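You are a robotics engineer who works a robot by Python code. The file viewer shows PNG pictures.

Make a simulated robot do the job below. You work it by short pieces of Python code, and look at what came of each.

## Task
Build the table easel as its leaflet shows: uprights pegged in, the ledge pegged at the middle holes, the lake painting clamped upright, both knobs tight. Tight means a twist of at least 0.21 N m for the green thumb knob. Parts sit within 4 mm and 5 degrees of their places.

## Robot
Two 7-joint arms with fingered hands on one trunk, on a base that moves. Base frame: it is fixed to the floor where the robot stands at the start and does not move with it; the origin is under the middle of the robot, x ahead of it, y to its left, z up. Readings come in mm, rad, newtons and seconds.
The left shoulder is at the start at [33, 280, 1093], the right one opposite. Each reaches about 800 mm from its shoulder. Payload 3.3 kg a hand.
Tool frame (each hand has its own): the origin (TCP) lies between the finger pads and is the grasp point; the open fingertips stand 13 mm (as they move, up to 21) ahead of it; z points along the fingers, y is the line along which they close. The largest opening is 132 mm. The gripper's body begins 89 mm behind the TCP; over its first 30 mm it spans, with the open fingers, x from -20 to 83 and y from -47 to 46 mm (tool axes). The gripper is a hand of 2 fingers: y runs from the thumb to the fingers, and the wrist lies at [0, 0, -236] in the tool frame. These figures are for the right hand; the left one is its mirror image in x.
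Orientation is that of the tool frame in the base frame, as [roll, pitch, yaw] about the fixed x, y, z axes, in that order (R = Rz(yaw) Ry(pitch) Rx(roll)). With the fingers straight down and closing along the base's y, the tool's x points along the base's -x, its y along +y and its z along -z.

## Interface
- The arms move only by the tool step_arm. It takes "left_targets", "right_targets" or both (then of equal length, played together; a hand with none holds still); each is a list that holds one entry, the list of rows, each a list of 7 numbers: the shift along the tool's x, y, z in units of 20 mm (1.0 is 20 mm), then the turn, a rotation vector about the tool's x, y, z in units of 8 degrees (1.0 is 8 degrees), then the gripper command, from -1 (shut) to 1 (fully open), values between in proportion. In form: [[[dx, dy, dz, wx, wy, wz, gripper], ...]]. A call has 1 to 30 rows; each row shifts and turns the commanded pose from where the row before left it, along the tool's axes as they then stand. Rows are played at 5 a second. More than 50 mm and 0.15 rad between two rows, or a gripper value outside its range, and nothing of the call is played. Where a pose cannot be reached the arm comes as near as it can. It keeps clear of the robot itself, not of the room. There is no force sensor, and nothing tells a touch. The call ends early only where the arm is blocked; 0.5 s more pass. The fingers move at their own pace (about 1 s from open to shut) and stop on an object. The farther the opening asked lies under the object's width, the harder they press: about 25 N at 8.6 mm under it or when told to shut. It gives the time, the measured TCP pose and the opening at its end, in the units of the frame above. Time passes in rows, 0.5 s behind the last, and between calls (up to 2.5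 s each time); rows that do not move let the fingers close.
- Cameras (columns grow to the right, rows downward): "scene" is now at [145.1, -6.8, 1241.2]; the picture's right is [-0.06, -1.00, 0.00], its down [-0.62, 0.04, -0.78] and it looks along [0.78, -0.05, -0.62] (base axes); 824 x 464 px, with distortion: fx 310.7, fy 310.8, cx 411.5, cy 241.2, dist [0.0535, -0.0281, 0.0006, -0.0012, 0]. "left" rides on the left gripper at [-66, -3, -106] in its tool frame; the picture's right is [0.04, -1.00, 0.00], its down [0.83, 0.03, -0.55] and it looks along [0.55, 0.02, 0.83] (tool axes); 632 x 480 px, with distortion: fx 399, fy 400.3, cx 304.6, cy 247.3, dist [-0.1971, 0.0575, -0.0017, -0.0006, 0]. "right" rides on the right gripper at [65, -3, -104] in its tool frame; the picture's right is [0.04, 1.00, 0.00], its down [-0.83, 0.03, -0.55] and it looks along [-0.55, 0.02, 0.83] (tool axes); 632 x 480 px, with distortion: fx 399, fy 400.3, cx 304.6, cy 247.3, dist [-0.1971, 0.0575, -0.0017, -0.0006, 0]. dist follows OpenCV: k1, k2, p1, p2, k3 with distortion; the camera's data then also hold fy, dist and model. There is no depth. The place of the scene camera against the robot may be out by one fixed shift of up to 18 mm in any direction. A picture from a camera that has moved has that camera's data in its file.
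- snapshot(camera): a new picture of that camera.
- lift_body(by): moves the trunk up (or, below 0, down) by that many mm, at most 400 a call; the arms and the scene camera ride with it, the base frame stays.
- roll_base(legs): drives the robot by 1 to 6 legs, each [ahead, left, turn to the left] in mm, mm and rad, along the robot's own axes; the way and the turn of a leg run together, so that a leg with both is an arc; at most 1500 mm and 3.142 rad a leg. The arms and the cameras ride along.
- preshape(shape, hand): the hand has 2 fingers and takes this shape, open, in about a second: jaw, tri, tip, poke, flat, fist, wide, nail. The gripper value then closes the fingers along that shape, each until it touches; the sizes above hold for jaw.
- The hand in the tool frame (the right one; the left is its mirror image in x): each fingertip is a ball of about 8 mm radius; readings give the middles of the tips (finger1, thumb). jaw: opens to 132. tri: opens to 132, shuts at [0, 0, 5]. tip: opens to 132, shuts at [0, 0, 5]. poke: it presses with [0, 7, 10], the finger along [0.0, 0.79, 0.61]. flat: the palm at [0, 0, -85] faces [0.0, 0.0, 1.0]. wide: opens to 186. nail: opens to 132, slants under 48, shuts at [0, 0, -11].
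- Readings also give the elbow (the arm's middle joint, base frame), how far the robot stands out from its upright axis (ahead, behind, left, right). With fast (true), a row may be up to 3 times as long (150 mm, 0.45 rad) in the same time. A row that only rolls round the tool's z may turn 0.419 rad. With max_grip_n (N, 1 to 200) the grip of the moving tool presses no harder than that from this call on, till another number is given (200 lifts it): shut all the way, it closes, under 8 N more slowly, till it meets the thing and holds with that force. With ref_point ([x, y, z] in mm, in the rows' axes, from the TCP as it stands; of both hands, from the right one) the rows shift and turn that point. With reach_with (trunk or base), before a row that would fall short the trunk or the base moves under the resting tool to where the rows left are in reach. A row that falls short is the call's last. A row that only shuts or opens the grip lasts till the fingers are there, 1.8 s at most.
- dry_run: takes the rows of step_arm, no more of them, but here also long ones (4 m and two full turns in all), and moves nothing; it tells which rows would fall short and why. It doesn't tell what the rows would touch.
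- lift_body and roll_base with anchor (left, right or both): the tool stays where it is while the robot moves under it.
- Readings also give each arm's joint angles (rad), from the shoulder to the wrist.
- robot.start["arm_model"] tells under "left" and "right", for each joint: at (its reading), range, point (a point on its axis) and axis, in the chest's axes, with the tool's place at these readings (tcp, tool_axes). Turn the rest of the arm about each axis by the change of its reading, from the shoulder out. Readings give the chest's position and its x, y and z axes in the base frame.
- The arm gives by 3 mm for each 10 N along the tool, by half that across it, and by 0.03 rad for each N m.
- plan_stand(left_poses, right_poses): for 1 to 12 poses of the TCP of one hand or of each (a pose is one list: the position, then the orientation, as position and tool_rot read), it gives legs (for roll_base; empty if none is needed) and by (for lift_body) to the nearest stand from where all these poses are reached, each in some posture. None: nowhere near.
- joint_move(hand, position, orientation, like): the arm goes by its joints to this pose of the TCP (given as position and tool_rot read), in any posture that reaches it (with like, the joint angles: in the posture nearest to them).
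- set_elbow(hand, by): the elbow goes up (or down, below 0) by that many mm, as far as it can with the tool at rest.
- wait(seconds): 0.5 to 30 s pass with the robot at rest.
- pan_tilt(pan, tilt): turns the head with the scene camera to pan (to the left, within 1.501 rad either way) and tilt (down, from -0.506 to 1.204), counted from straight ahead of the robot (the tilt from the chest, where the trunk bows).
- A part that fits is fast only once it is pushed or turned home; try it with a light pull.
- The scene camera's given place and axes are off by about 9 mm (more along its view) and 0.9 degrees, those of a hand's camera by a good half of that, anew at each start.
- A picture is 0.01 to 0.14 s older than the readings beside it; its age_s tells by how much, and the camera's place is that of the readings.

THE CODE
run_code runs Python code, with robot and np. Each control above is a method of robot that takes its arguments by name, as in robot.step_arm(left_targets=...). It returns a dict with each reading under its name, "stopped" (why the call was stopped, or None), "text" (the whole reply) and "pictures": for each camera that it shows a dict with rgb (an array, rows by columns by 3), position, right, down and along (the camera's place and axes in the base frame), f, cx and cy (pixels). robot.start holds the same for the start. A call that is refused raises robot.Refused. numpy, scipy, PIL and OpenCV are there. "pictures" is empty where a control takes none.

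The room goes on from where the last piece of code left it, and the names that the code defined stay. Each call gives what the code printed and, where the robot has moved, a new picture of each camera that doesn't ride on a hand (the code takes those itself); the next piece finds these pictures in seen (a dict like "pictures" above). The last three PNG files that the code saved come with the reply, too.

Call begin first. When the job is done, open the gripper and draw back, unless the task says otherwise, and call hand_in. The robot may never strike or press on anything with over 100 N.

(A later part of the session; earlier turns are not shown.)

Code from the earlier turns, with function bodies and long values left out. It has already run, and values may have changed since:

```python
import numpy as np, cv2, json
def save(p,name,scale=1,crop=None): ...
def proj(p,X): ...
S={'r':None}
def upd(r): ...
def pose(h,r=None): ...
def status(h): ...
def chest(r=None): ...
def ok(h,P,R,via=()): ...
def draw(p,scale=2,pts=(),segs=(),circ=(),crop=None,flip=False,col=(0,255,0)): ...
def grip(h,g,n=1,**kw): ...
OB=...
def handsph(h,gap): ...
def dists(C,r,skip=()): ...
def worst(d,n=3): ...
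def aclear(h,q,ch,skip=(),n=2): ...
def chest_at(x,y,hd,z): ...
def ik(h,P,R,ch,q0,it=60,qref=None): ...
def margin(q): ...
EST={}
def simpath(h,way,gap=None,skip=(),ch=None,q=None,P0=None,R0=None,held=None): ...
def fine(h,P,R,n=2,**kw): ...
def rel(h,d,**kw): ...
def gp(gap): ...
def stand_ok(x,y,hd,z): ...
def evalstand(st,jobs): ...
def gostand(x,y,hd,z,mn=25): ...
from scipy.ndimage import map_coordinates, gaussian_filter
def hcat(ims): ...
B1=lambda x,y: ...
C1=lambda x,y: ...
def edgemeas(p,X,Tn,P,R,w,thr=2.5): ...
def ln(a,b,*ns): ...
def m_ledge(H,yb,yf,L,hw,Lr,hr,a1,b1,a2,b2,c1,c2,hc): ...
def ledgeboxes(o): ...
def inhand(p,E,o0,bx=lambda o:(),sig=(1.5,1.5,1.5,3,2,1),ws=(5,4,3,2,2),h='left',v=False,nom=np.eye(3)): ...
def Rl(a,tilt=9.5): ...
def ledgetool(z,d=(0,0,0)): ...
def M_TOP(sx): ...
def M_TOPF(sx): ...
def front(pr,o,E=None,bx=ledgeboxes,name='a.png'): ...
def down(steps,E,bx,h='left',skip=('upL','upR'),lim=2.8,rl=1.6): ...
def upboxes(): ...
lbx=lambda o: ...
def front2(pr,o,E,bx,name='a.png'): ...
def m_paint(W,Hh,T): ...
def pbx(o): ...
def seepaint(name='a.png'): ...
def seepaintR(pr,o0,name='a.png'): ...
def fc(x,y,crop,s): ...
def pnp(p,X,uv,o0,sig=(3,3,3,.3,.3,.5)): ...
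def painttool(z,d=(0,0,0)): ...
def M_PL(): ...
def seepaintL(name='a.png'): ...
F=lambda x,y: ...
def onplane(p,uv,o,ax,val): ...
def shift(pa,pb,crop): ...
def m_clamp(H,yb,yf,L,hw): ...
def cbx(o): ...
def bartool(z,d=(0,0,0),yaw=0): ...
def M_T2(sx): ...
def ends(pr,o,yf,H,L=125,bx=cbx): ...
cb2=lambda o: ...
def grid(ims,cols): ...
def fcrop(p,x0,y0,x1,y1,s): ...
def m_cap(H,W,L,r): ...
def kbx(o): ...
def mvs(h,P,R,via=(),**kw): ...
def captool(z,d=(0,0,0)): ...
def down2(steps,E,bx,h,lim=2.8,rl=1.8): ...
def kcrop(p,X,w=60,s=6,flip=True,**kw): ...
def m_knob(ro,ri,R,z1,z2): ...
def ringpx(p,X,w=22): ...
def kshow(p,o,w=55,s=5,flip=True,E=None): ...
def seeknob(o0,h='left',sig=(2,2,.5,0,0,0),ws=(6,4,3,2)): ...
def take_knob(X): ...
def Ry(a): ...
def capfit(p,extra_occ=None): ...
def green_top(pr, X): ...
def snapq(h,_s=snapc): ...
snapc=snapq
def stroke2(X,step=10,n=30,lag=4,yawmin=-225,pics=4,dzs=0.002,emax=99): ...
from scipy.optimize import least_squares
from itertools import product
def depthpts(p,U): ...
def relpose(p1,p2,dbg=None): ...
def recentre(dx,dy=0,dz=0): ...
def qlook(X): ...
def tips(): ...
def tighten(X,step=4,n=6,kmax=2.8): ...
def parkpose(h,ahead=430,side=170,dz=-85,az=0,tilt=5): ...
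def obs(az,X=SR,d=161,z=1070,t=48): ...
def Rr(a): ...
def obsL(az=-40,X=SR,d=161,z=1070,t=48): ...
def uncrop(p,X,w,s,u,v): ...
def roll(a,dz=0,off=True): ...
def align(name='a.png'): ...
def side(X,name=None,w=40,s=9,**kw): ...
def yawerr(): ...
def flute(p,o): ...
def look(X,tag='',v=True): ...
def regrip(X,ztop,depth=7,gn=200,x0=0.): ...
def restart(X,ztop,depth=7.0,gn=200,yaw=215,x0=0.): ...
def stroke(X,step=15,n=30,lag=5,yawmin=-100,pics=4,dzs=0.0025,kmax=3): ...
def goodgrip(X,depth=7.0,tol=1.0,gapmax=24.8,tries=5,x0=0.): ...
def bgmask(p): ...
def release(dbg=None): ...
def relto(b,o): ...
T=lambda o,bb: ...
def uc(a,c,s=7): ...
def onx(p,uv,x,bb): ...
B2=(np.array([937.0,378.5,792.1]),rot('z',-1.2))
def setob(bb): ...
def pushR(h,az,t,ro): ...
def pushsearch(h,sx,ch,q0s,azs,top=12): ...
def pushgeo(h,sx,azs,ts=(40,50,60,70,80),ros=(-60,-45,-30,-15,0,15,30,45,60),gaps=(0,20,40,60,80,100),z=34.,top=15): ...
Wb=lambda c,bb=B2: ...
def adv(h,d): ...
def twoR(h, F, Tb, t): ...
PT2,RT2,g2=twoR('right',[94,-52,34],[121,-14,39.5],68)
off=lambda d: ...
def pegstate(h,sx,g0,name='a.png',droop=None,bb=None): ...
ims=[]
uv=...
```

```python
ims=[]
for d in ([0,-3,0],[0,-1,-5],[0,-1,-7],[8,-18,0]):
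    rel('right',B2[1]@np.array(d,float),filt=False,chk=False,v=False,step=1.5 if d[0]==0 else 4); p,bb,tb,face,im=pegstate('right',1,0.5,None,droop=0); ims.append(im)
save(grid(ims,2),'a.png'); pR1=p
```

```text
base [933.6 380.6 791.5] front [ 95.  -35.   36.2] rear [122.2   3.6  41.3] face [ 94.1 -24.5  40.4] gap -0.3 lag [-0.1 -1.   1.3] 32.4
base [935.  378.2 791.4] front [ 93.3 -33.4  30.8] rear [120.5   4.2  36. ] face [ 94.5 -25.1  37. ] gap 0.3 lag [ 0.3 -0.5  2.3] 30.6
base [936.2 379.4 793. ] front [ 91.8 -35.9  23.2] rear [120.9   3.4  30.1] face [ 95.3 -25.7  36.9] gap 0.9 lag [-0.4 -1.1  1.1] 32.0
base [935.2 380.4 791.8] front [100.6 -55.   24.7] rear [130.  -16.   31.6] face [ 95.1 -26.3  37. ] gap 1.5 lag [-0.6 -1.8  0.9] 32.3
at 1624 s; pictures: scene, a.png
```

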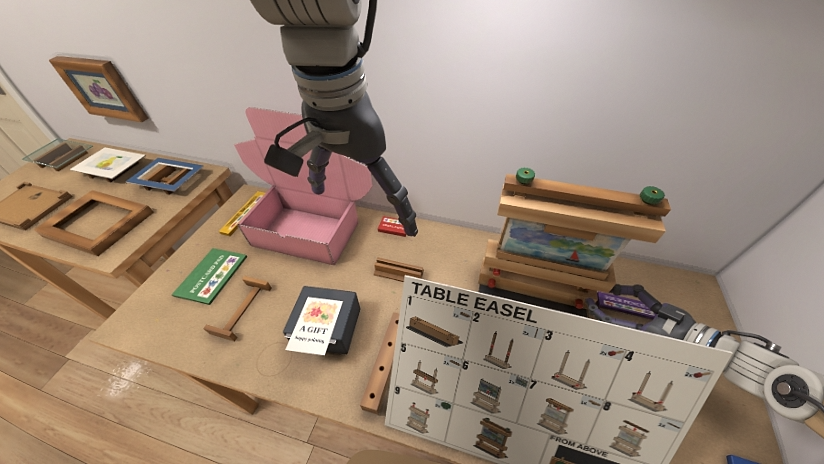

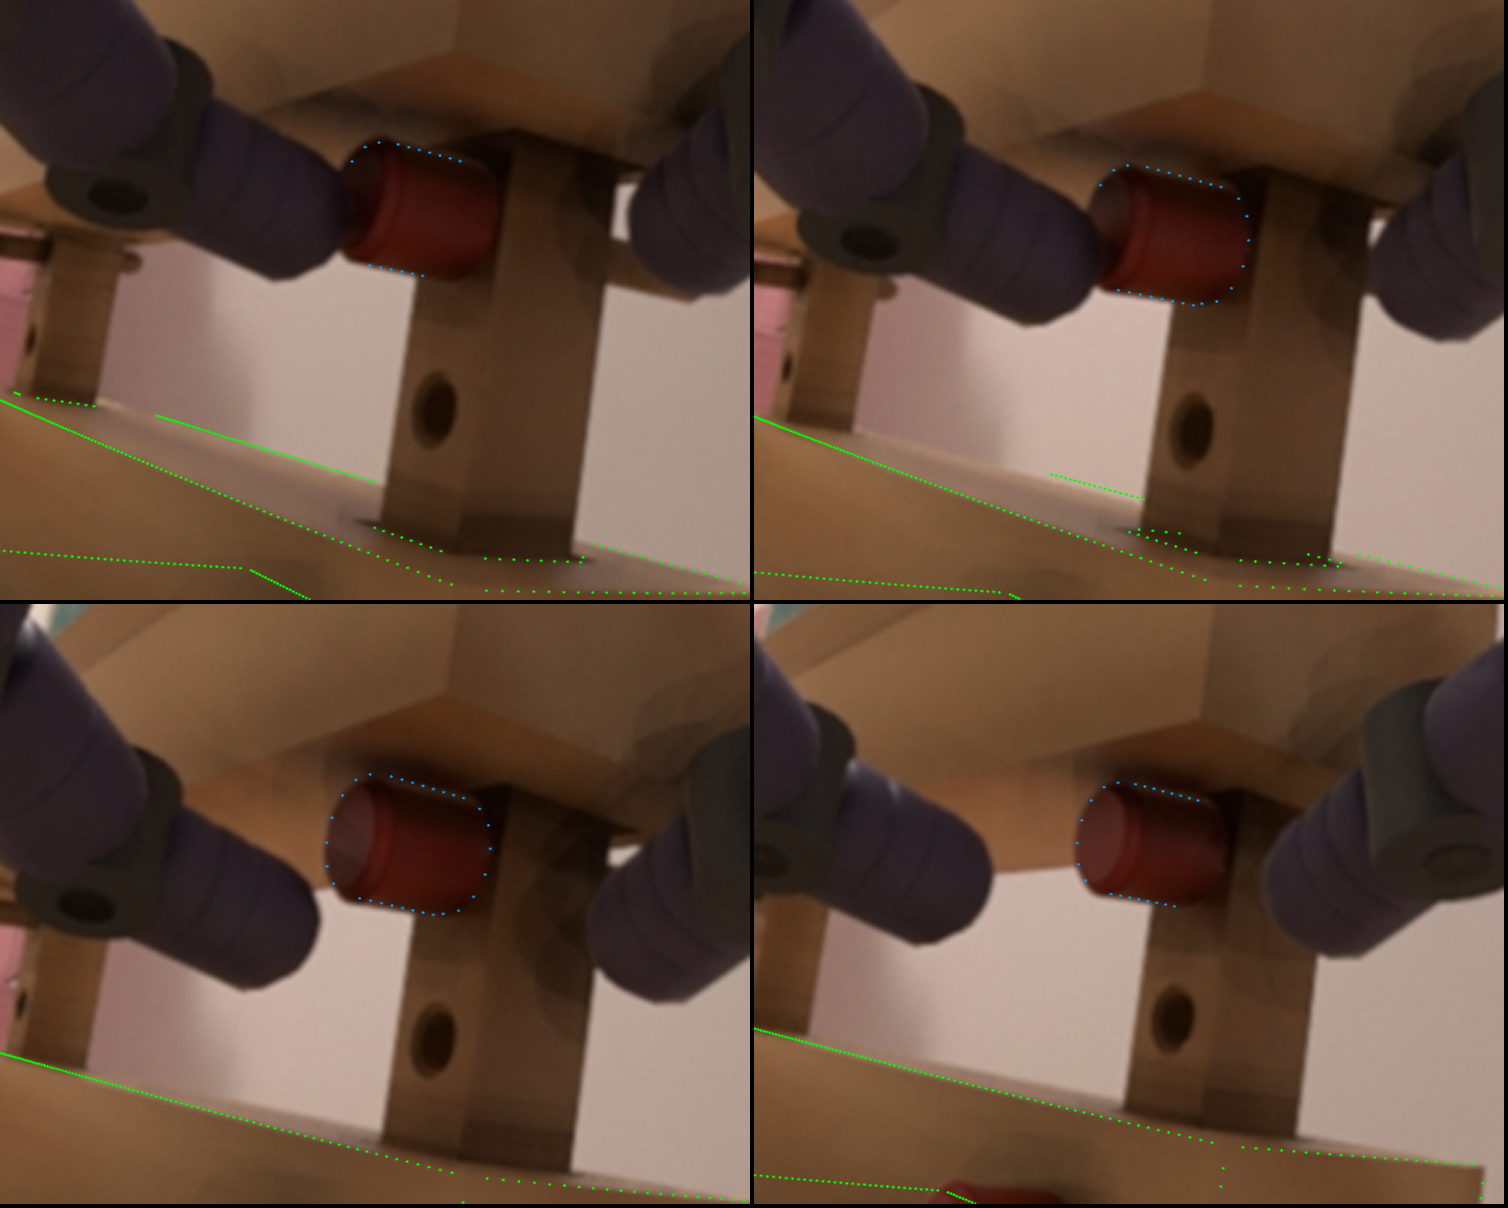

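```python
pa=snapc('right'); upd(robot.wait(seconds=30)); pb=snapc('right')
def shift(pa,pb,X,w=14):
    u=proj(pa,X)[0].astype(int); f=lambda p:gaussian_filter(np.log(p['rgb'].astype(np.float32)+10),(.8,.8,0))
    a,b_=f(pa),f(pb); g=lambda im:(im[...,0]-.5*im[...,1])[u[1]-w:u[1]+w,u[0]-w:u[0]+w].astype(np.float32)
    W=np.eye(2,3,dtype=np.float32); cc,W=cv2.findTransformECC(g(a),g(b_),W,cv2.MOTION_TRANSLATION,(3,100,1e-6),None,1); return W[:,2].round(2),round(cc,3)
for n,X in (('head front',[95,-26,35]),('lower hole',[95,-9,14]),('ledge corner',[125,-35,45])): print(n,shift(pa,pb,bb[0]+bb[1]@X))
uv=proj(pa,bb[0]+bb[1]@[98,-15,35])[0]; save(hcat([draw(q,6,flip=True,crop=(uv[0]-65,uv[1]-50,uv[0]+65,uv[1]+50)) for q in (pa,pb)]),'a.png')
```

```text
Traceback (most recent call last):
  File "code312", line 6, in <module>
    for n,X in (('head front',[95,-26,35]),('lower hole',[95,-9,14]),('ledge corner',[125,-35,45])): print(n,shift(pa,pb,bb[0]+bb[1]@X))
                                                                                                             ~~~~~^^^^^^^^^^^^^^^^^^^^^
  File "code312", line 5, in shift
    W=np.eye(2,3,dtype=np.float32); cc,W=cv2.findTransformECC(g(a),g(b_),W,cv2.MOTION_TRANSLATION,(3,100,1e-6),None,1); return W[:,2].round(2),round(cc,3)
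                                         ~~~~~~~~~~~~~~~~~~~~^^^^^^^^^^^^^^^^^^^^^^^^^^^^^^^^^^^^^^^^^^^^^^^^^^^^^^^^^
cv2.error: OpenCV(4.12.0) /io/opencv/modules/video/src/ecc.cpp:574: error: (-7:Iterations do not converge) NaN encountered. in function 'findTransformECC'
at 1654 s; pictures: scene
```

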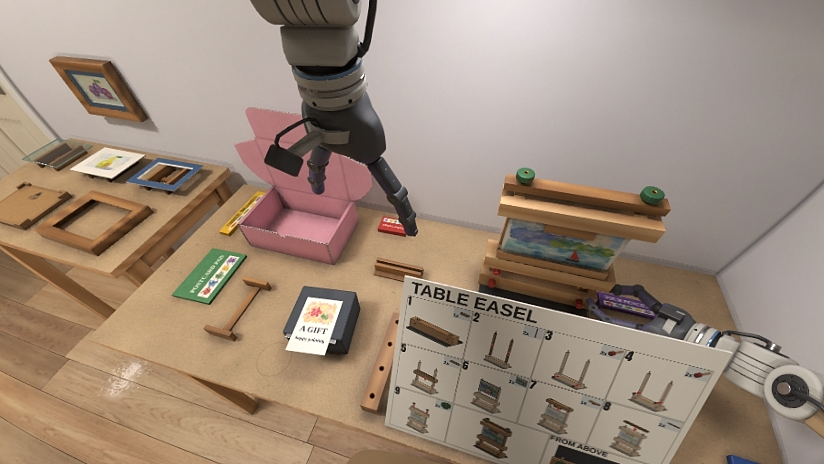

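```python
def shift(pa,pb,X,w=14):
    u=proj(pa,X)[0]; f=lambda p:gaussian_filter(p['rgb'].astype(float),(.9,.9,0)); a,b_=f(pa),f(pb)
    yy,xx=np.mgrid[-w:w+1,-w:w+1]; smp=lambda im,d:np.stack([map_coordinates(im[...,c],[yy+u[1]+d[1],xx+u[0]+d[0]],order=3,mode='nearest',prefilter=False) for c in range(3)],-1).reshape(-1,3)
    A=smp(a,[0,0]); nz=lambda v:(v-v.mean(0))/v.std(0)
    s=least_squares(lambda d:(nz(smp(b_,d))-nz(A)).ravel(),[0.01,0.01],diff_step=None); return s.x.round(2)
for n,X in (('head front',[95,-26,35]),('lower hole',[95,-9,14]),('ledge corner',[125,-35,45])): print(n,shift(pa,pb,bb[0]+bb[1]@np.array(X,float)))
uv=proj(pa,bb[0]+bb[1]@[98,-15,35])[0]; save(hcat([draw(q,6,flip=True,crop=(uv[0]-65,uv[1]-50,uv[0]+65,uv[1]+50)) for q in (pa,pb)]),'a.png')
```

```text
head front [0.49 0.41]
lower hole [0.56 0.35]
ledge corner [0.92 0.54]
at 1654 s; pictures: a.png
```

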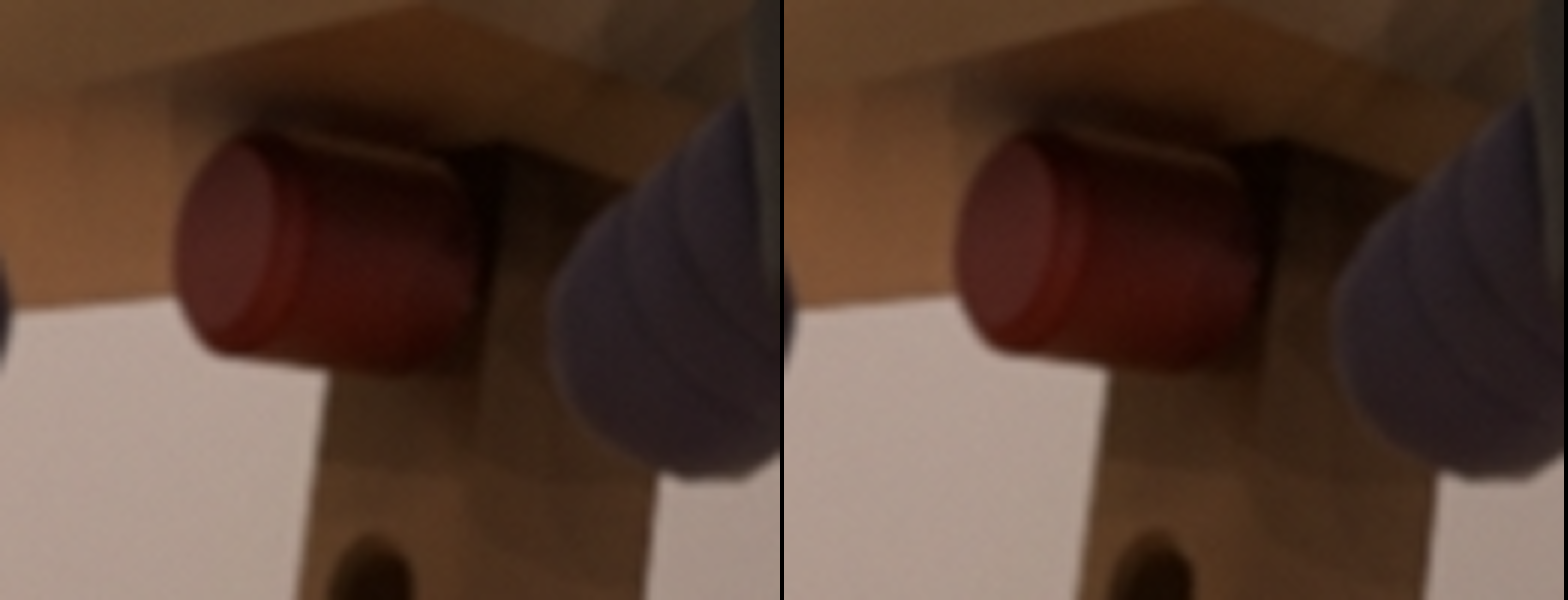

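```python
for k in ('leaf','gusL','gusR','pstand','holder','tubes','gift'): print(k,OB[k][0].round(0),OB[k][2])
status('left')
qs=[[0.626,0.788,-1.23,0.965,-0.031,0.603,-0.813],[1.2,0.1,-1.8,1.2,0.,0.,0.],[1.0,0.3,-1.4,1.0,-.3,.3,-.5]]
for Tb,t in product(([-121,-14,39.5],[-120,-9,39.5],[-117,-9,39.],[-116,-5,39.]),(55,62,68)):
    P,R,g=twoR('left',[-95,-52,34],Tb,t); hs=handsph('left',g)
    for q0 in qs[:2]:
        q=np.array(q0); out=[]
        for d in ([-20,-12,-11],[0,21,0]):
            Pp=P+B2[1]@d; q,e=ik('left',Pp,R,chest(),q,it=60); C=hs[:,:3]@R.T+Pp
            out+=[round(e),float(round(margin(q),2)),aclear('left',q,chest(),n=1)[0][:2],worst(dists(C[18:],hs[18:,3]),1)[0]]
        print(Tb,t,'gap',round(g),R[:,2].round(2),R[:,0].round(2),out,q.round(2))
```

```text
leaf [898.  88. 874.] [211. 152.   3.]
gusL [774. 120. 840.] [  3.  50. 115.]
gusR [1025.  118.  840.] [  3.  50. 115.]
pstand [616. 345. 754.] [60.5 27.  14.5]
holder [657. 120. 756.] [16.   97.5  17.65]
tubes [571. 488. 748.] [41.  32.5  9. ]
gift [509. 147. 778.] [62.  75.  39.5]
left P [ 627.2  182.6 1116.3] z [-0.003  0.086 -0.996] y [ 0.964 -0.265 -0.026] gap 132.1 q [2.292, 0.188, -1.963, 1.684, -1.23, 0.574, 1.126] elb [ 462.   16. 1441.]
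[-121, -14, 39.5] 55 gap 30 [ 0.65  0.51 -0.57] [0.53 0.23 0.81] [0, 0.43, ('leaf', 18.7), ('leaf', 38.4, 15), 1, -0.15, ('leaf', -5.7), ('ledge', 48.4, 2)] [ 1.03 -0.3  -2.06  0.15 -0.    0.39 -0.19]
[-121, -14, 39.5] 55 gap 30 [ 0.65  0.51 -0.57] [0.53 0.23 0.81] [0, 0.41, ('leaf', 16.9), ('leaf', 38.4, 15), 1, -0.15, ('leaf', -5.7), ('ledge', 48.4, 2)] [ 1.03 -0.3  -2.06  0.15 -0.    0.39 -0.19]
[-121, -14, 39.5] 62 gap 30 [ 0.71  0.53 -0.47] [0.45 0.17 0.88] [0, 0.39, ('leaf', 31.9), ('holder', 36.0, 12), 8, -0.27, ('leaf', -1.1), ('pstand', 50.0, 11)] [ 0.95 -0.32 -1.76  0.03 -0.    0.52 -0.5 ]
[-121, -14, 39.5] 62 gap 30 [ 0.71  0.53 -0.47] [0.45 0.17 0.88] [0, 0.39, ('leaf', 31.8), ('holder', 36.0, 12), 13, -0.06, ('leaf', 10.2), ('pstand', 50.0, 11)] [ 0.97 -0.22 -1.75  0.24  0.    0.41 -0.5 ]
[-121, -14, 39.5] 68 gap 30 [ 0.75  0.54 -0.37] [0.37 0.11 0.92] [0, 0.25, ('leaf', 41.0), ('holder', 26.9, 12), 14, 0.25, ('leaf', 28.4), ('pstand', 36.1, 11)] [ 0.91 -0.05 -1.56  0.55  0.    0.32 -0.7 ]
[-121, -14, 39.5] 68 gap 30 [ 0.75  0.54 -0.37] [0.37 0.11 0.92] [0, 0.19, ('leaf', 41.2), ('holder', 26.9, 12), 14, 0.19, ('leaf', 28.8), ('pstand', 36.1, 11)] [ 0.91 -0.07 -1.56  0.49  0.    0.35 -0.7 ]
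[-120, -9, 39.5] 55 gap 33 [ 0.69  0.45 -0.57] [0.55 0.2  0.81] [0, 0.3, ('leaf', 29.8), ('leaf', 51.9, 15), 14, 0.13, ('leaf', 16.6), ('ledge', 47.7, 2)] [ 1.11 -0.16 -2.06  0.43  0.01  0.33 -0.2 ]
[-120, -9, 39.5] 55 gap 33 [ 0.69  0.45 -0.57] [0.55 0.2  0.81] [0, 0.35, ('leaf', 28.2), ('leaf', 51.9, 15), 15, -0.27, ('leaf', 2.1), ('ledge', 47.7, 2)] [ 1.02 -0.33 -2.07  0.03 -0.    0.54 -0.21]
[-120, -9, 39.5] 62 gap 33 [ 0.75  0.47 -0.47] [0.46 0.14 0.88] [0, 0.19, ('leaf', 42.9), ('holder', 41.8, 12), 17, 0.19, ('leaf', 28.6), ('pstand', 45.6, 11)] [ 1.02 -0.08 -1.8   0.49  0.    0.36 -0.46]
[-120, -9, 39.5] 62 gap 33 [ 0.75  0.47 -0.47] [0.46 0.14 0.88] [0, 0.21, ('leaf', 42.7), ('holder', 41.8, 12), 17, 0.21, ('leaf', 29.1), ('pstand', 45.6, 11)] [ 1.03 -0.07 -1.8   0.51  0.    0.35 -0.46]
[-120, -9, 39.5] 68 gap 33 [ 0.79  0.49 -0.37] [0.38 0.09 0.92] [2, -0.01, ('leaf', 45.2), ('pstand', 34.0, 11), 26, 0.13, ('leaf', 37.1), ('pstand', 31.2, 11)] [ 0.94 -0.08 -1.63  0.43  0.    0.46 -0.64]
[-120, -9, 39.5] 68 gap 33 [ 0.79  0.49 -0.37] [0.38 0.09 0.92] [2, -0.16, ('leaf', 39.6), ('pstand', 34.0, 11), 31, -0.16, ('leaf', 26.5), ('pstand', 31.2, 11)] [ 0.93 -0.22 -1.63  0.14  0.    0.61 -0.64]
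[-117, -9, 39.0] 55 gap 32 [ 0.71  0.41 -0.57] [0.55 0.17 0.81] [0, 0.13, ('leaf', 35.2), ('pstand', 57.4, 11), 21, 0.13, ('leaf', 23.4), ('ledge', 47.2, 2)] [ 1.12 -0.15 -2.06  0.43  0.01  0.39 -0.21]
[-117, -9, 39.0] 55 gap 32 [ 0.71  0.41 -0.57] [0.55 0.17 0.81] [0, 0.23, ('leaf', 34.0), ('pstand', 57.4, 11), 19, 0.23, ('leaf', 26.0), ('ledge', 47.2, 2)] [ 1.15 -0.11 -2.06  0.53  0.01  0.34 -0.21]
[-117, -9, 39.0] 62 gap 32 [ 0.77  0.43 -0.47] [0.46 0.12 0.88] [0, -0.1, ('leaf', 37.5), ('pstand', 41.5, 11), 26, 0.13, ('leaf', 32.5), ('pstand', 44.2, 11)] [ 1.04 -0.1  -1.83  0.43  0.    0.45 -0.45]
[-117, -9, 39.0] 62 gap 32 [ 0.77  0.43 -0.47] [0.46 0.12 0.88] [0, -0.1, ('leaf', 38.4), ('pstand', 41.5, 11), 26, 0.13, ('leaf', 32.5), ('pstand', 44.2, 11)] [ 1.04 -0.1  -1.83  0.43  0.    0.45 -0.45]
[-117, -9, 39.0] 68 gap 32 [ 0.82  0.44 -0.37] [0.38 0.08 0.92] [10, 0.21, ('leaf', 56.6), ('pstand', 28.6, 11), 32, 0.21, ('leaf', 44.4), ('pstand', 29.8, 11)] [ 0.97 -0.04 -1.67  0.51  0.    0.47 -0.61]
[-117, -9, 39.0] 68 gap 32 [ 0.82  0.44 -0.37] [0.38 0.08 0.92] [9, -0.27, ('leaf', 32.0), ('pstand', 28.6, 11), 35, -0.27, ('leaf', 27.2), ('pstand', 29.8, 11)] [ 0.95 -0.26 -1.67  0.03  0.    0.72 -0.61]
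[-116, -5, 39.0] 55 gap 35 [ 0.73  0.37 -0.57] [0.56 0.15 0.82] [1, -0.07, ('leaf', 30.1), ('pstand', 53.4, 11), 29, 0.13, ('leaf', 31.0), ('ledge', 47.2, 2)] [ 1.14 -0.14 -2.06  0.43  0.01  0.46 -0.22]
[-116, -5, 39.0] 55 gap 35 [ 0.73  0.37 -0.57] [0.56 0.15 0.82] [1, -0.07, ('leaf', 30.1), ('pstand', 53.4, 11), 29, 0.13, ('leaf', 31.0), ('ledge', 47.2, 2)] [ 1.14 -0.14 -2.06  0.43  0.01  0.46 -0.22]
[-116, -5, 39.0] 62 gap 35 [ 0.8   0.39 -0.47] [0.47 0.1  0.88] [39, 0.12, ('leaf', 51.7), ('pstand', 36.6, 11), 35, 0.13, ('leaf', 38.8), ('pstand', 43.5, 11)] [ 1.05 -0.09 -1.86  0.43  0.    0.51 -0.43]
[-116, -5, 39.0] 62 gap 35 [ 0.8   0.39 -0.47] [0.47 0.1  0.88] [11, -0.27, ('leaf', 25.7), ('pstand', 36.6, 11), 37, -0.27, ('leaf', 23.6), ('pstand', 43.5, 11)] [ 1.   -0.27 -1.86  0.03 -0.    0.71 -0.44]
[-116, -5, 39.0] 68 gap 35 [ 0.84  0.39 -0.37] [0.38 0.06 0.92] [23, -0.22, ('leaf', 47.2), ('pstand', 22.6, 11), 46, -0.22, ('leaf', 34.3), ('pstand', 29.0, 11)] [ 0.96 -0.23 -1.71  0.08  0.    0.75 -0.58]
[-116, -5, 39.0] 68 gap 35 [ 0.84  0.39 -0.37] [0.38 0.06 0.92] [20, 0.13, ('gift', 61.5), ('pstand', 22.6, 11), 43, 0.13, ('leaf', 48.2), ('pstand', 29.0, 11)] [ 0.99 -0.06 -1.71  0.43  0.    0.57 -0.58]
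at 1654 s; pictures: none, as the robot has not moved
```

```python
mvs('right',off([35,-15,-8]),RT2,step=8,minh=2,mina=25)
way=[([1100,322,835],pushR('right',62,54,-5)),([1125,315,880],pushR('right',70,30,0)),([1125,295,1080],pushR('right',55,15,0)),parkpose('right',400,130,-130,20,5)]
print(simpath('right',way)); print(ok('right',*way[-1],via=way[:-1])[1][:200])
PT3,RT3,g3=twoR('left',[-95,-52,34],[-120,-9,39.5],64)
out=[]
for st in product((820,860,900,940),(-180,-200),(70,80,90,100),(1200,1260)):
    if not stand_ok(st[0],st[1],st[2],st[3]): continue
    ch=chest_at(*st); q=np.array([1.0,0.2,-1.6,1.0,0.,.3,-.5]); sc=[]
    for d in ([-20,-12,-11],[0,21,0]):
        q,e=ik('left',PT3+B2[1]@d,RT3,ch,q,it=50); sc+=[(e,margin(q),aclear('left',q,ch,n=1)[0])]
    if max(s[0] for s in sc)<1: out.append((round(min(min(s[1] for s in sc)*100,min(s[2][1] for s in sc))),st,[(round(s[1],2),s[2]) for s in sc],q.round(2)))
out.sort(key=lambda o:-o[0])
for o in out[:10]: print(o)
```

```text
right at [1083.1  324.   825.2] dev [ 1.  -0.6  2.5] [ 4. -2. -4.] gap 32.3 q [ 0.6   0.87 -1.2   0.98 -0.03  0.66 -0.81] arm [('wallR', 55.8, 7)]
{'hand': [('ledge', 27.9, 9), ('pegMR', 30.2, 0), ('base', 41.7, 9)], 'arm': [('wallR', 49.1, 7), ('leaf', 105.1, 13)], 'err': np.float64(0.0), 'margin': np.float64(0.0), 'q': array([ 2.189,  0.181, -1.786,  1.56 , -1.466,  0.512,  1.004])}
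every row is in reach
right fingertips at the last pose, as now bent (base frame): [[1357.0, -133.0, 1123.0], [1405.0, -133.0, 1125.0]]
(58, (820, -180, 80, 1200), [(np.float64(0.93), ('leaf', 57.7, 14)), (np.float64(0.95), ('leaf', 63.7, 13))], array([ 1.  ,  0.61, -1.61,  1.42,  0.02, -0.08, -0.54]))
(58, (820, -180, 80, 1260), [(np.float64(0.92), ('leaf', 57.7, 14)), (np.float64(0.84), ('leaf', 58.4, 13))], array([ 0.89,  0.48, -1.63,  1.14,  0.11,  0.07, -0.59]))
(58, (820, -180, 90, 1200), [(np.float64(0.85), ('leaf', 57.7, 14)), (np.float64(0.73), ('leaf', 58.2, 13))], array([ 1.08,  0.33, -1.65,  1.14, -0.07,  0.08, -0.54]))
(58, (820, -200, 70, 1200), [(np.float64(0.84), ('leaf', 57.7, 14)), (np.float64(0.96), ('leaf', 65.6, 13))], array([ 0.93,  0.83, -1.58,  1.56,  0.11, -0.13, -0.53]))
(58, (820, -200, 70, 1260), [(np.float64(0.95), ('leaf', 57.7, 14)), (np.float64(0.97), ('leaf', 60.8, 13))], array([ 0.82,  0.7 , -1.59,  1.3 ,  0.2 ,  0.  , -0.57]))
(58, (820, -200, 80, 1200), [(np.float64(0.94), ('leaf', 57.7, 14)), (np.float64(0.96), ('leaf', 61.4, 13))], array([ 1.03,  0.57, -1.61,  1.32, -0.01, -0.01, -0.53]))
(58, (860, -180, 80, 1200), [(np.float64(0.93), ('leaf', 57.7, 14)), (np.float64(0.95), ('leaf', 61.4, 13))], array([ 1.  ,  0.71, -1.62,  1.46,  0.03, -0.02, -0.55]))
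(58, (860, -200, 70, 1200), [(np.float64(0.82), ('leaf', 57.7, 14)), (np.float64(0.92), ('leaf', 63.0, 13))], array([ 0.91,  0.94, -1.59,  1.59,  0.13, -0.06, -0.53]))
(58, (860, -200, 70, 1260), [(np.float64(0.94), ('leaf', 57.7, 14)), (np.float64(0.96), ('leaf', 58.6, 13))], array([ 0.8 ,  0.8 , -1.6 ,  1.33,  0.23,  0.06, -0.56]))
(58, (860, -200, 80, 1200), [(np.float64(0.94), ('leaf', 57.7, 14)), (np.float64(0.95), ('leaf', 59.3, 13))], array([ 1.02,  0.67, -1.61,  1.36,  0.  ,  0.05, -0.53]))
at 1655 s; pictures: scene
```

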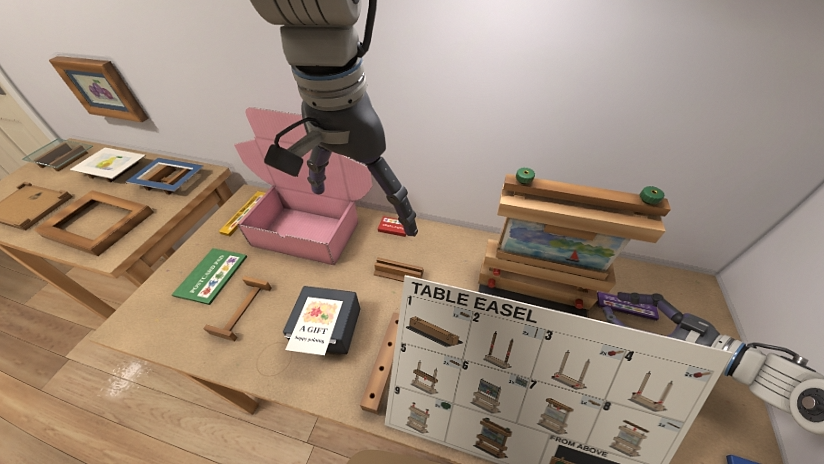

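```python
for w in way[:2]: mvs('right',*w,step=12,astep=4,minh=12,mina=25)
mvs('right',*way[3],via=way[2:3],minh=12,mina=25)
for st in ((788,-195,86,1240),(775,-195,84,1240),(770,-200,80,1250),(790,-200,82,1250)):
    evalstand(st,[('left',PT3+[0,21,0],RT3,[1.0,0.4,-1.6,1.0,0.,.1,-.5]),('left',PT3+[-20,-12,-11],RT3,[1.0,0.4,-1.6,1.0,0.,.1,-.5]),('right',off([0,21,0]),RT2,qs[0]),('right',off([30,-12,-8]),RT2,qs[0])])
```

```text
right at [1099.1  323.1  834.8] dev [-0.9  1.1 -0.2] [-2.  3. -1.] gap 32.2 q [ 0.96  0.89 -1.5   0.91 -0.39  0.72 -0.88] arm [('wallR', 51.6, 12)]
right at [1125.   314.7  879.8] dev [-0.  -0.3 -0.2] [-4. -4.  5.] gap 32.2 q [ 1.4   0.87 -1.76  1.03 -0.91  0.48 -0.87] arm [('wallR', 63.1, 7)]
right at [ 886.5  205.8 1128.4] dev [-0.6  0.7 -1.8] [ 5. -3.  3.] gap 32.2 q [ 2.31  0.17 -1.96  1.64 -1.26  0.6   1.09] arm [('lamp', 132.5, 13)]
(788, -195, 86, 1240) True
   left [825. 369. 831.] e 0.0 m 0.59 [('leaf', 54.3, 12)] [ 0.99  0.22 -1.65  0.89  0.    0.15 -0.56]
   left [805. 336. 820.] e 0.0 m 0.75 [('leaf', 57.3, 14)] [ 0.94  0.35 -1.66  1.1   0.06  0.06 -0.6 ]
   right [1048.  361.  831.] e 0.0 m 0.36 [('leaf', 58.0, 11)] [ 0.9   0.53 -1.36  0.66 -0.2   0.72 -0.84]
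   right [1077.  328.  823.] e 0.0 m 0.51 [('wallR', 71.7, 12)] [ 0.82  0.67 -1.34  0.81 -0.17  0.72 -0.85]
(775, -195, 84, 1240) True
   left [825. 369. 831.] e 0.0 m 0.63 [('leaf', 57.5, 13)] [ 0.98  0.25 -1.64  0.93  0.02  0.1  -0.55]
   left [805. 336. 820.] e 0.0 m 0.77 [('leaf', 57.3, 14)] [ 0.92  0.37 -1.65  1.14  0.07  0.02 -0.59]
   right [1048.  361.  831.] e 0.0 m 0.12 [('leaf', 42.4, 11)] [ 0.95  0.41 -1.43  0.42 -0.21  0.87 -0.84]
   right [1077.  328.  823.] e 0.0 m 0.35 [('wallR', 78.3, 12)] [ 0.88  0.59 -1.38  0.65 -0.2   0.81 -0.87]
(770, -200, 80, 1250) True
   left [825. 369. 831.] e 0.0 m 0.67 [('leaf', 58.5, 13)] [ 0.94  0.32 -1.63  0.97  0.06  0.07 -0.55]
   left [805. 336. 820.] e 0.0 m 0.83 [('leaf', 57.3, 14)] [ 0.88  0.43 -1.64  1.16  0.12 -0.   -0.6 ]
   right [1048.  361.  831.] e 24.7 m -0.27 [('leaf', 17.4, 11)] [ 0.97  0.17 -1.62  0.03  0.    1.07 -0.63]
   right [1077.  328.  823.] e 14.4 m -0.24 [('leaf', 46.9, 11)] [ 0.93  0.24 -1.59  0.06 -0.    1.13 -0.68]
(790, -200, 82, 1250) True
   left [825. 369. 831.] e 0.0 m 0.65 [('leaf', 56.4, 12)] [ 0.95  0.31 -1.63  0.95  0.05  0.13 -0.56]
   left [805. 336. 820.] e 0.0 m 0.83 [('leaf', 57.3, 14)] [ 0.89  0.43 -1.65  1.14  0.11  0.05 -0.6 ]
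   right [1048.  361.  831.] e 9.9 m -0.27 [('leaf', -5.4, 11)] [ 0.96  0.11 -1.59  0.03 -0.    1.1  -0.64]
   right [1077.  328.  823.] e 0.0 m 0.08 [('leaf', 70.3, 11)] [ 0.92  0.39 -1.45  0.38 -0.19  0.92 -0.87]
at 1663 s; pictures: scene
```

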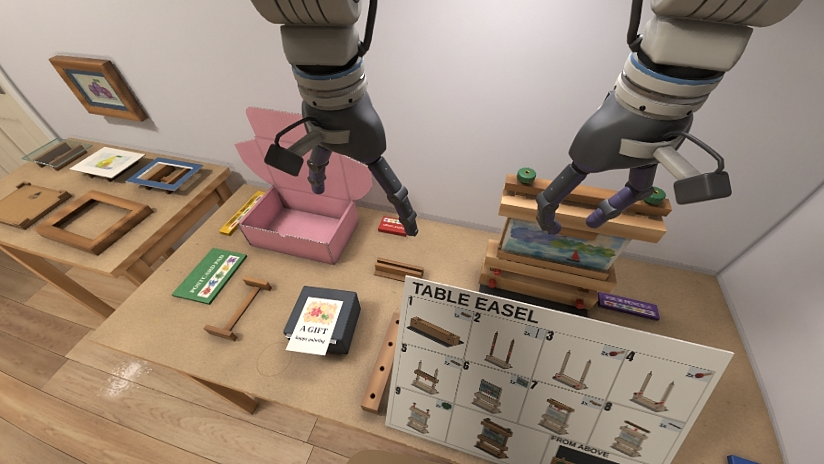

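```python
gostand(795,-195,86,1240)
grip('left',gp(g3),n=2); print(S['r']['left_fingertips'],S['r']['left_finger_gap'],g3)
offL=lambda d:PT3+B2[1]@np.array(d,float)
way=[([690,270,1040],pushR('left',-45,25,0)),([740,315,900],pushR('left',-58,52,3)),(offL([-45,-15,-6]),RT3)]
print(simpath('left',way)); print(ok('left',*way[-1],via=way[:-1])[1][:200])
```

```text
[('l:leaf', 76.5, 0), ('r:leaf', 91.0, 0), ('l:gusL', 124.3, 0), ('r:lamp', 134.2, 47)]
base (array([ 793.724, -193.407]), np.float64(86.22107563802425)) chest [ 795.783 -189.041 1242.1  ]
L [ 691.209  208.453 1097.8  ] R [ 952.532  196.239 1109.3  ]
[[0.1, 24.9, 4.5], [-0.3, -26.5, 4.6]] 33.5 33.44248195283677
{'hand': [('ledge', 30.6, 0), ('pegML', 33.8, 0), ('holder', 39.3, 30)], 'arm': [('leaf', 60.3, 14), ('gift', 65.4, 14)], 'err': np.float64(0.0), 'margin': np.float64(0.07), 'q': array([ 1.045,  0.421, -1.923,  1.163,  0.232,  0.073, -0.425])}
every row is in reach
left fingertips at the last pose, as now bent (base frame): [[1344.0, 1.0, 820.0], [1341.0, 52.0, 826.0]]
at 1668 s; pictures: scene
```

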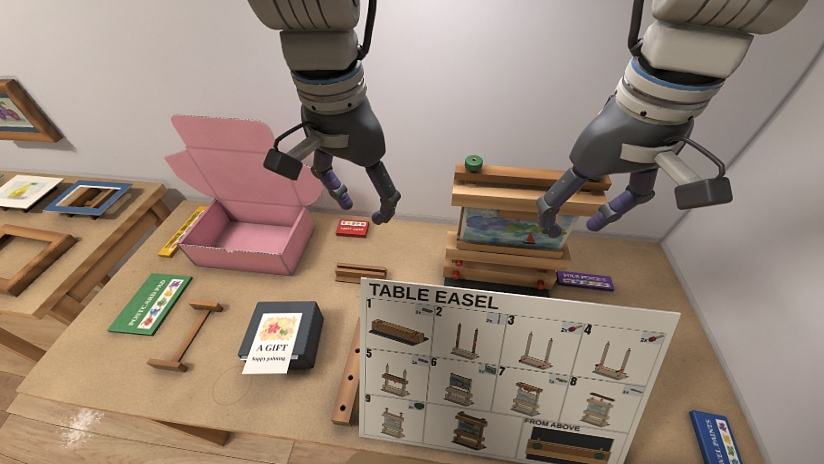

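```python
mvs('left',*way[1],via=way[:1],step=18,astep=5,minh=15,mina=25)
mvs('left',*way[2],step=10,astep=4,minh=15,mina=25)
fine('left',offL([-25,-12,-11]),RT3,n=1,step=6,minh=6)
p,bb,tb,face,im=pegstate('left',-1,19); save(draw(p,2,flip=True),'b.png')
```

```text
left at [740.7 316.2 898.9] dev [ 0.7  1.2 -1.1] [ 3. -0.  3.] gap 34.3 q [ 1.38  0.64 -1.92  1.65 -0.18 -0.16 -0.19] arm [('leaf', 71.4, 14)]
left at [779.  336.  826.4] dev [-0.8  2.2  1.4] [-3.  0. -0.] gap 34.3 q [ 1.07  0.44 -1.94  1.2   0.24  0.05 -0.41] arm [('gift', 68.0, 14)]
left at [800.4 334.3 819. ] dev [ 0.6 -2.1 -1. ] [-2.  1.  2.] gap 34.3 q [ 1.05  0.36 -1.93  1.14  0.23  0.04 -0.41] arm [('leaf', 58.2, 14)]
base [939.6 379.2 792.1] front [-122.6  -65.6   21.2] rear [-148.2  -21.4   26.4] face [-95.3 -44.5  32.5] gap 19.7 lag [-0.4  0.4  1.6] 34.3
at 1677 s; pictures: scene, a.png, b.png
```

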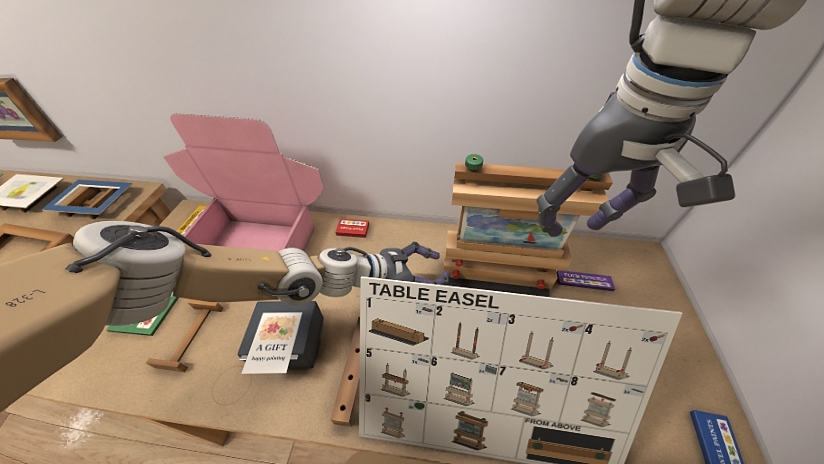

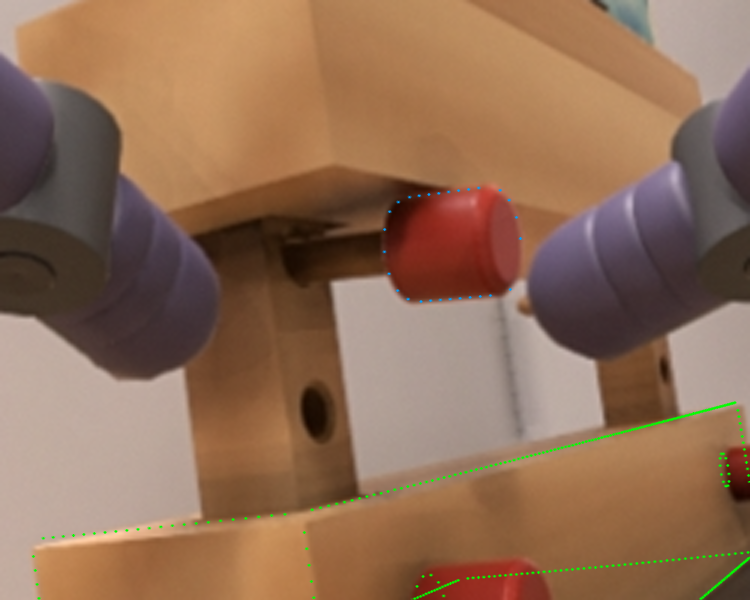

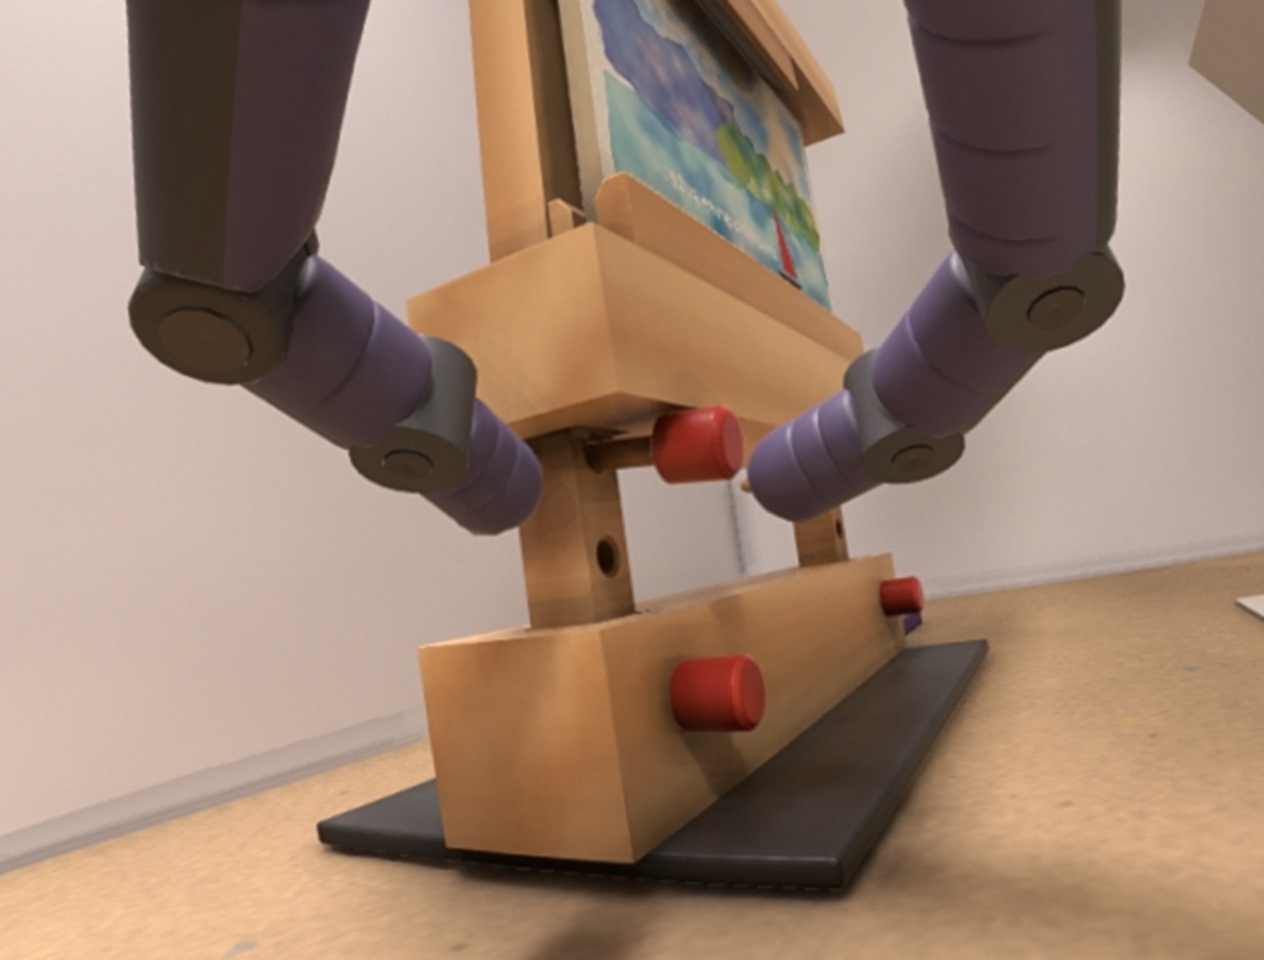

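```python
ims=[]
for d in ([27.5,5.5,1],[0,1,6],[0,1,3],[0,1,3]):
    rel('left',B2[1]@np.array(d,float),filt=False,chk=False,v=False,step=3); p,bb,tb,face,im=pegstate('left',-1,19,None); ims.append(im)
save(grid(ims,2),'a.png')
```

```text
base [939.4 376.9 793.9] front [-92.5 -59.5  23.3] rear [-118.7  -15.5   28.1] face [-94.8 -44.1  33.9] gap 19.3 lag [-1.7  1.   0.6] 34.3
base [939.5 379.5 793.8] front [-93.8 -57.3  28.1] rear [-119.9  -13.2   32.8] face [-95.2 -42.9  35.2] gap 18.1 lag [-0.8 -2.1  2. ] 34.3
base [941.4 379.5 790.7] front [-95.4 -59.9  31.6] rear [-122.1  -16.1   36.3] face [-95.6 -45.2  37.3] gap 20.4 lag [-1.5  1.5  3.4] 37.0
base [938.4 379.3 791.9] front [-94.4 -56.4  34. ] rear [-119.7  -12.9   39.1] face [-95.  -43.5  36.8] gap 18.8 lag [ 0.5 -0.8  2.3] 33.7
at 1682 s; pictures: scene, a.png
```

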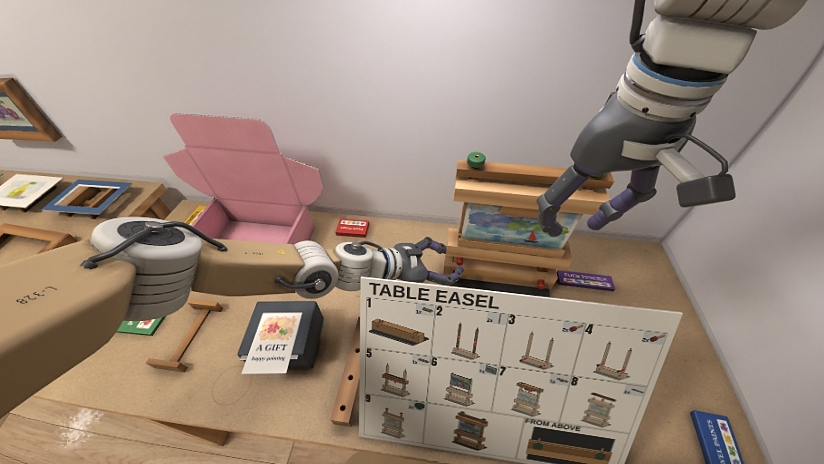

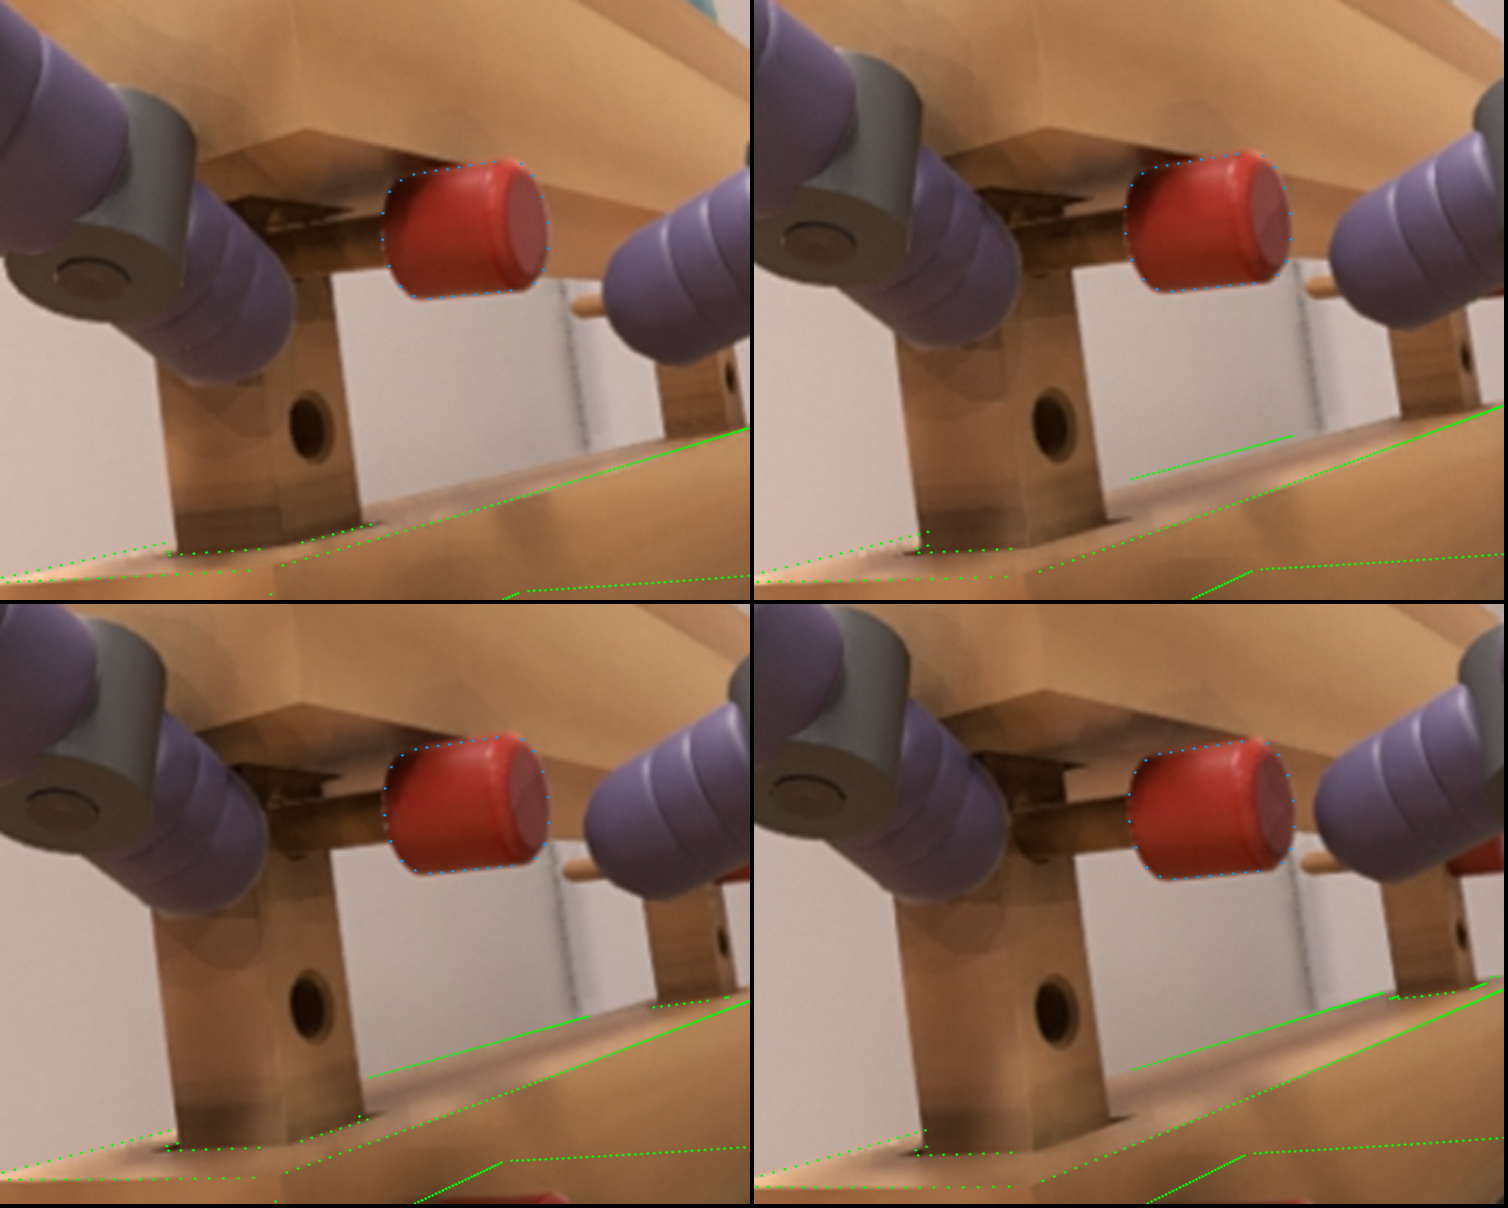

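```python
ims=[]
for d,g in (([0,4,1],18),([0,4,.2],15),([0,4,.2],11),([0,4,.1],7),([0,3,0],4),([0,3,0],1)):
    rel('left',B2[1]@np.array(d,float),filt=False,chk=False,v=False,step=2); p,bb,tb,face,im=pegstate('left',-1,g,None,droop=3 if g>12 else -2); ims.append(cv2.resize(im,None,fx=.8,fy=.8))
    if (EST['left'][0]-pose('left')[0])[1]>3.5: break
save(grid(ims,3),'a.png')
```

```text
base [938.5 379.9 792.3] front [-95.3 -53.1  35. ] rear [-120.1   -9.2   39.9] face [-95.3 -43.   37.3] gap 18.2 lag [0.6 0.3 2.1] 33.9
base [940.6 380.1 792.8] front [-95.1 -51.2  35.7] rear [-121.8   -5.9   40.7] face [-95.3 -41.6  38.1] gap 16.8 lag [ 0.3 -0.   1.2] 36.5
base [939.7 380.3 791.3] front [-95.4 -46.8  36.1] rear [-122.3   -2.5   40.8] face [-95.  -36.8  38.6] gap 12.0 lag [ 1.5 -0.4  2.5] 35.6
base [940.8 378.5 792. ] front [-95.1 -43.1  36. ] rear [-121.1    2.5   40.6] face [-94.4 -33.3  38.4] gap 8.5 lag [-0.2  1.8  1.7] 34.5
base [941.1 379.1 791.7] front [-95.5 -40.7  36.4] rear [-121.7    4.7   41.1] face [-94.2 -30.5  38.8] gap 5.7 lag [0.4 1.4 2.1] 35.5
base [941.6 380.4 790.7] front [-95.2 -36.8  36.2] rear [-122.9    9.    41.1] face [-94.5 -26.8  39. ] gap 2.0 lag [-0.5 -0.6  3. ] 36.0
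at 1688 s; pictures: scene, a.png
```

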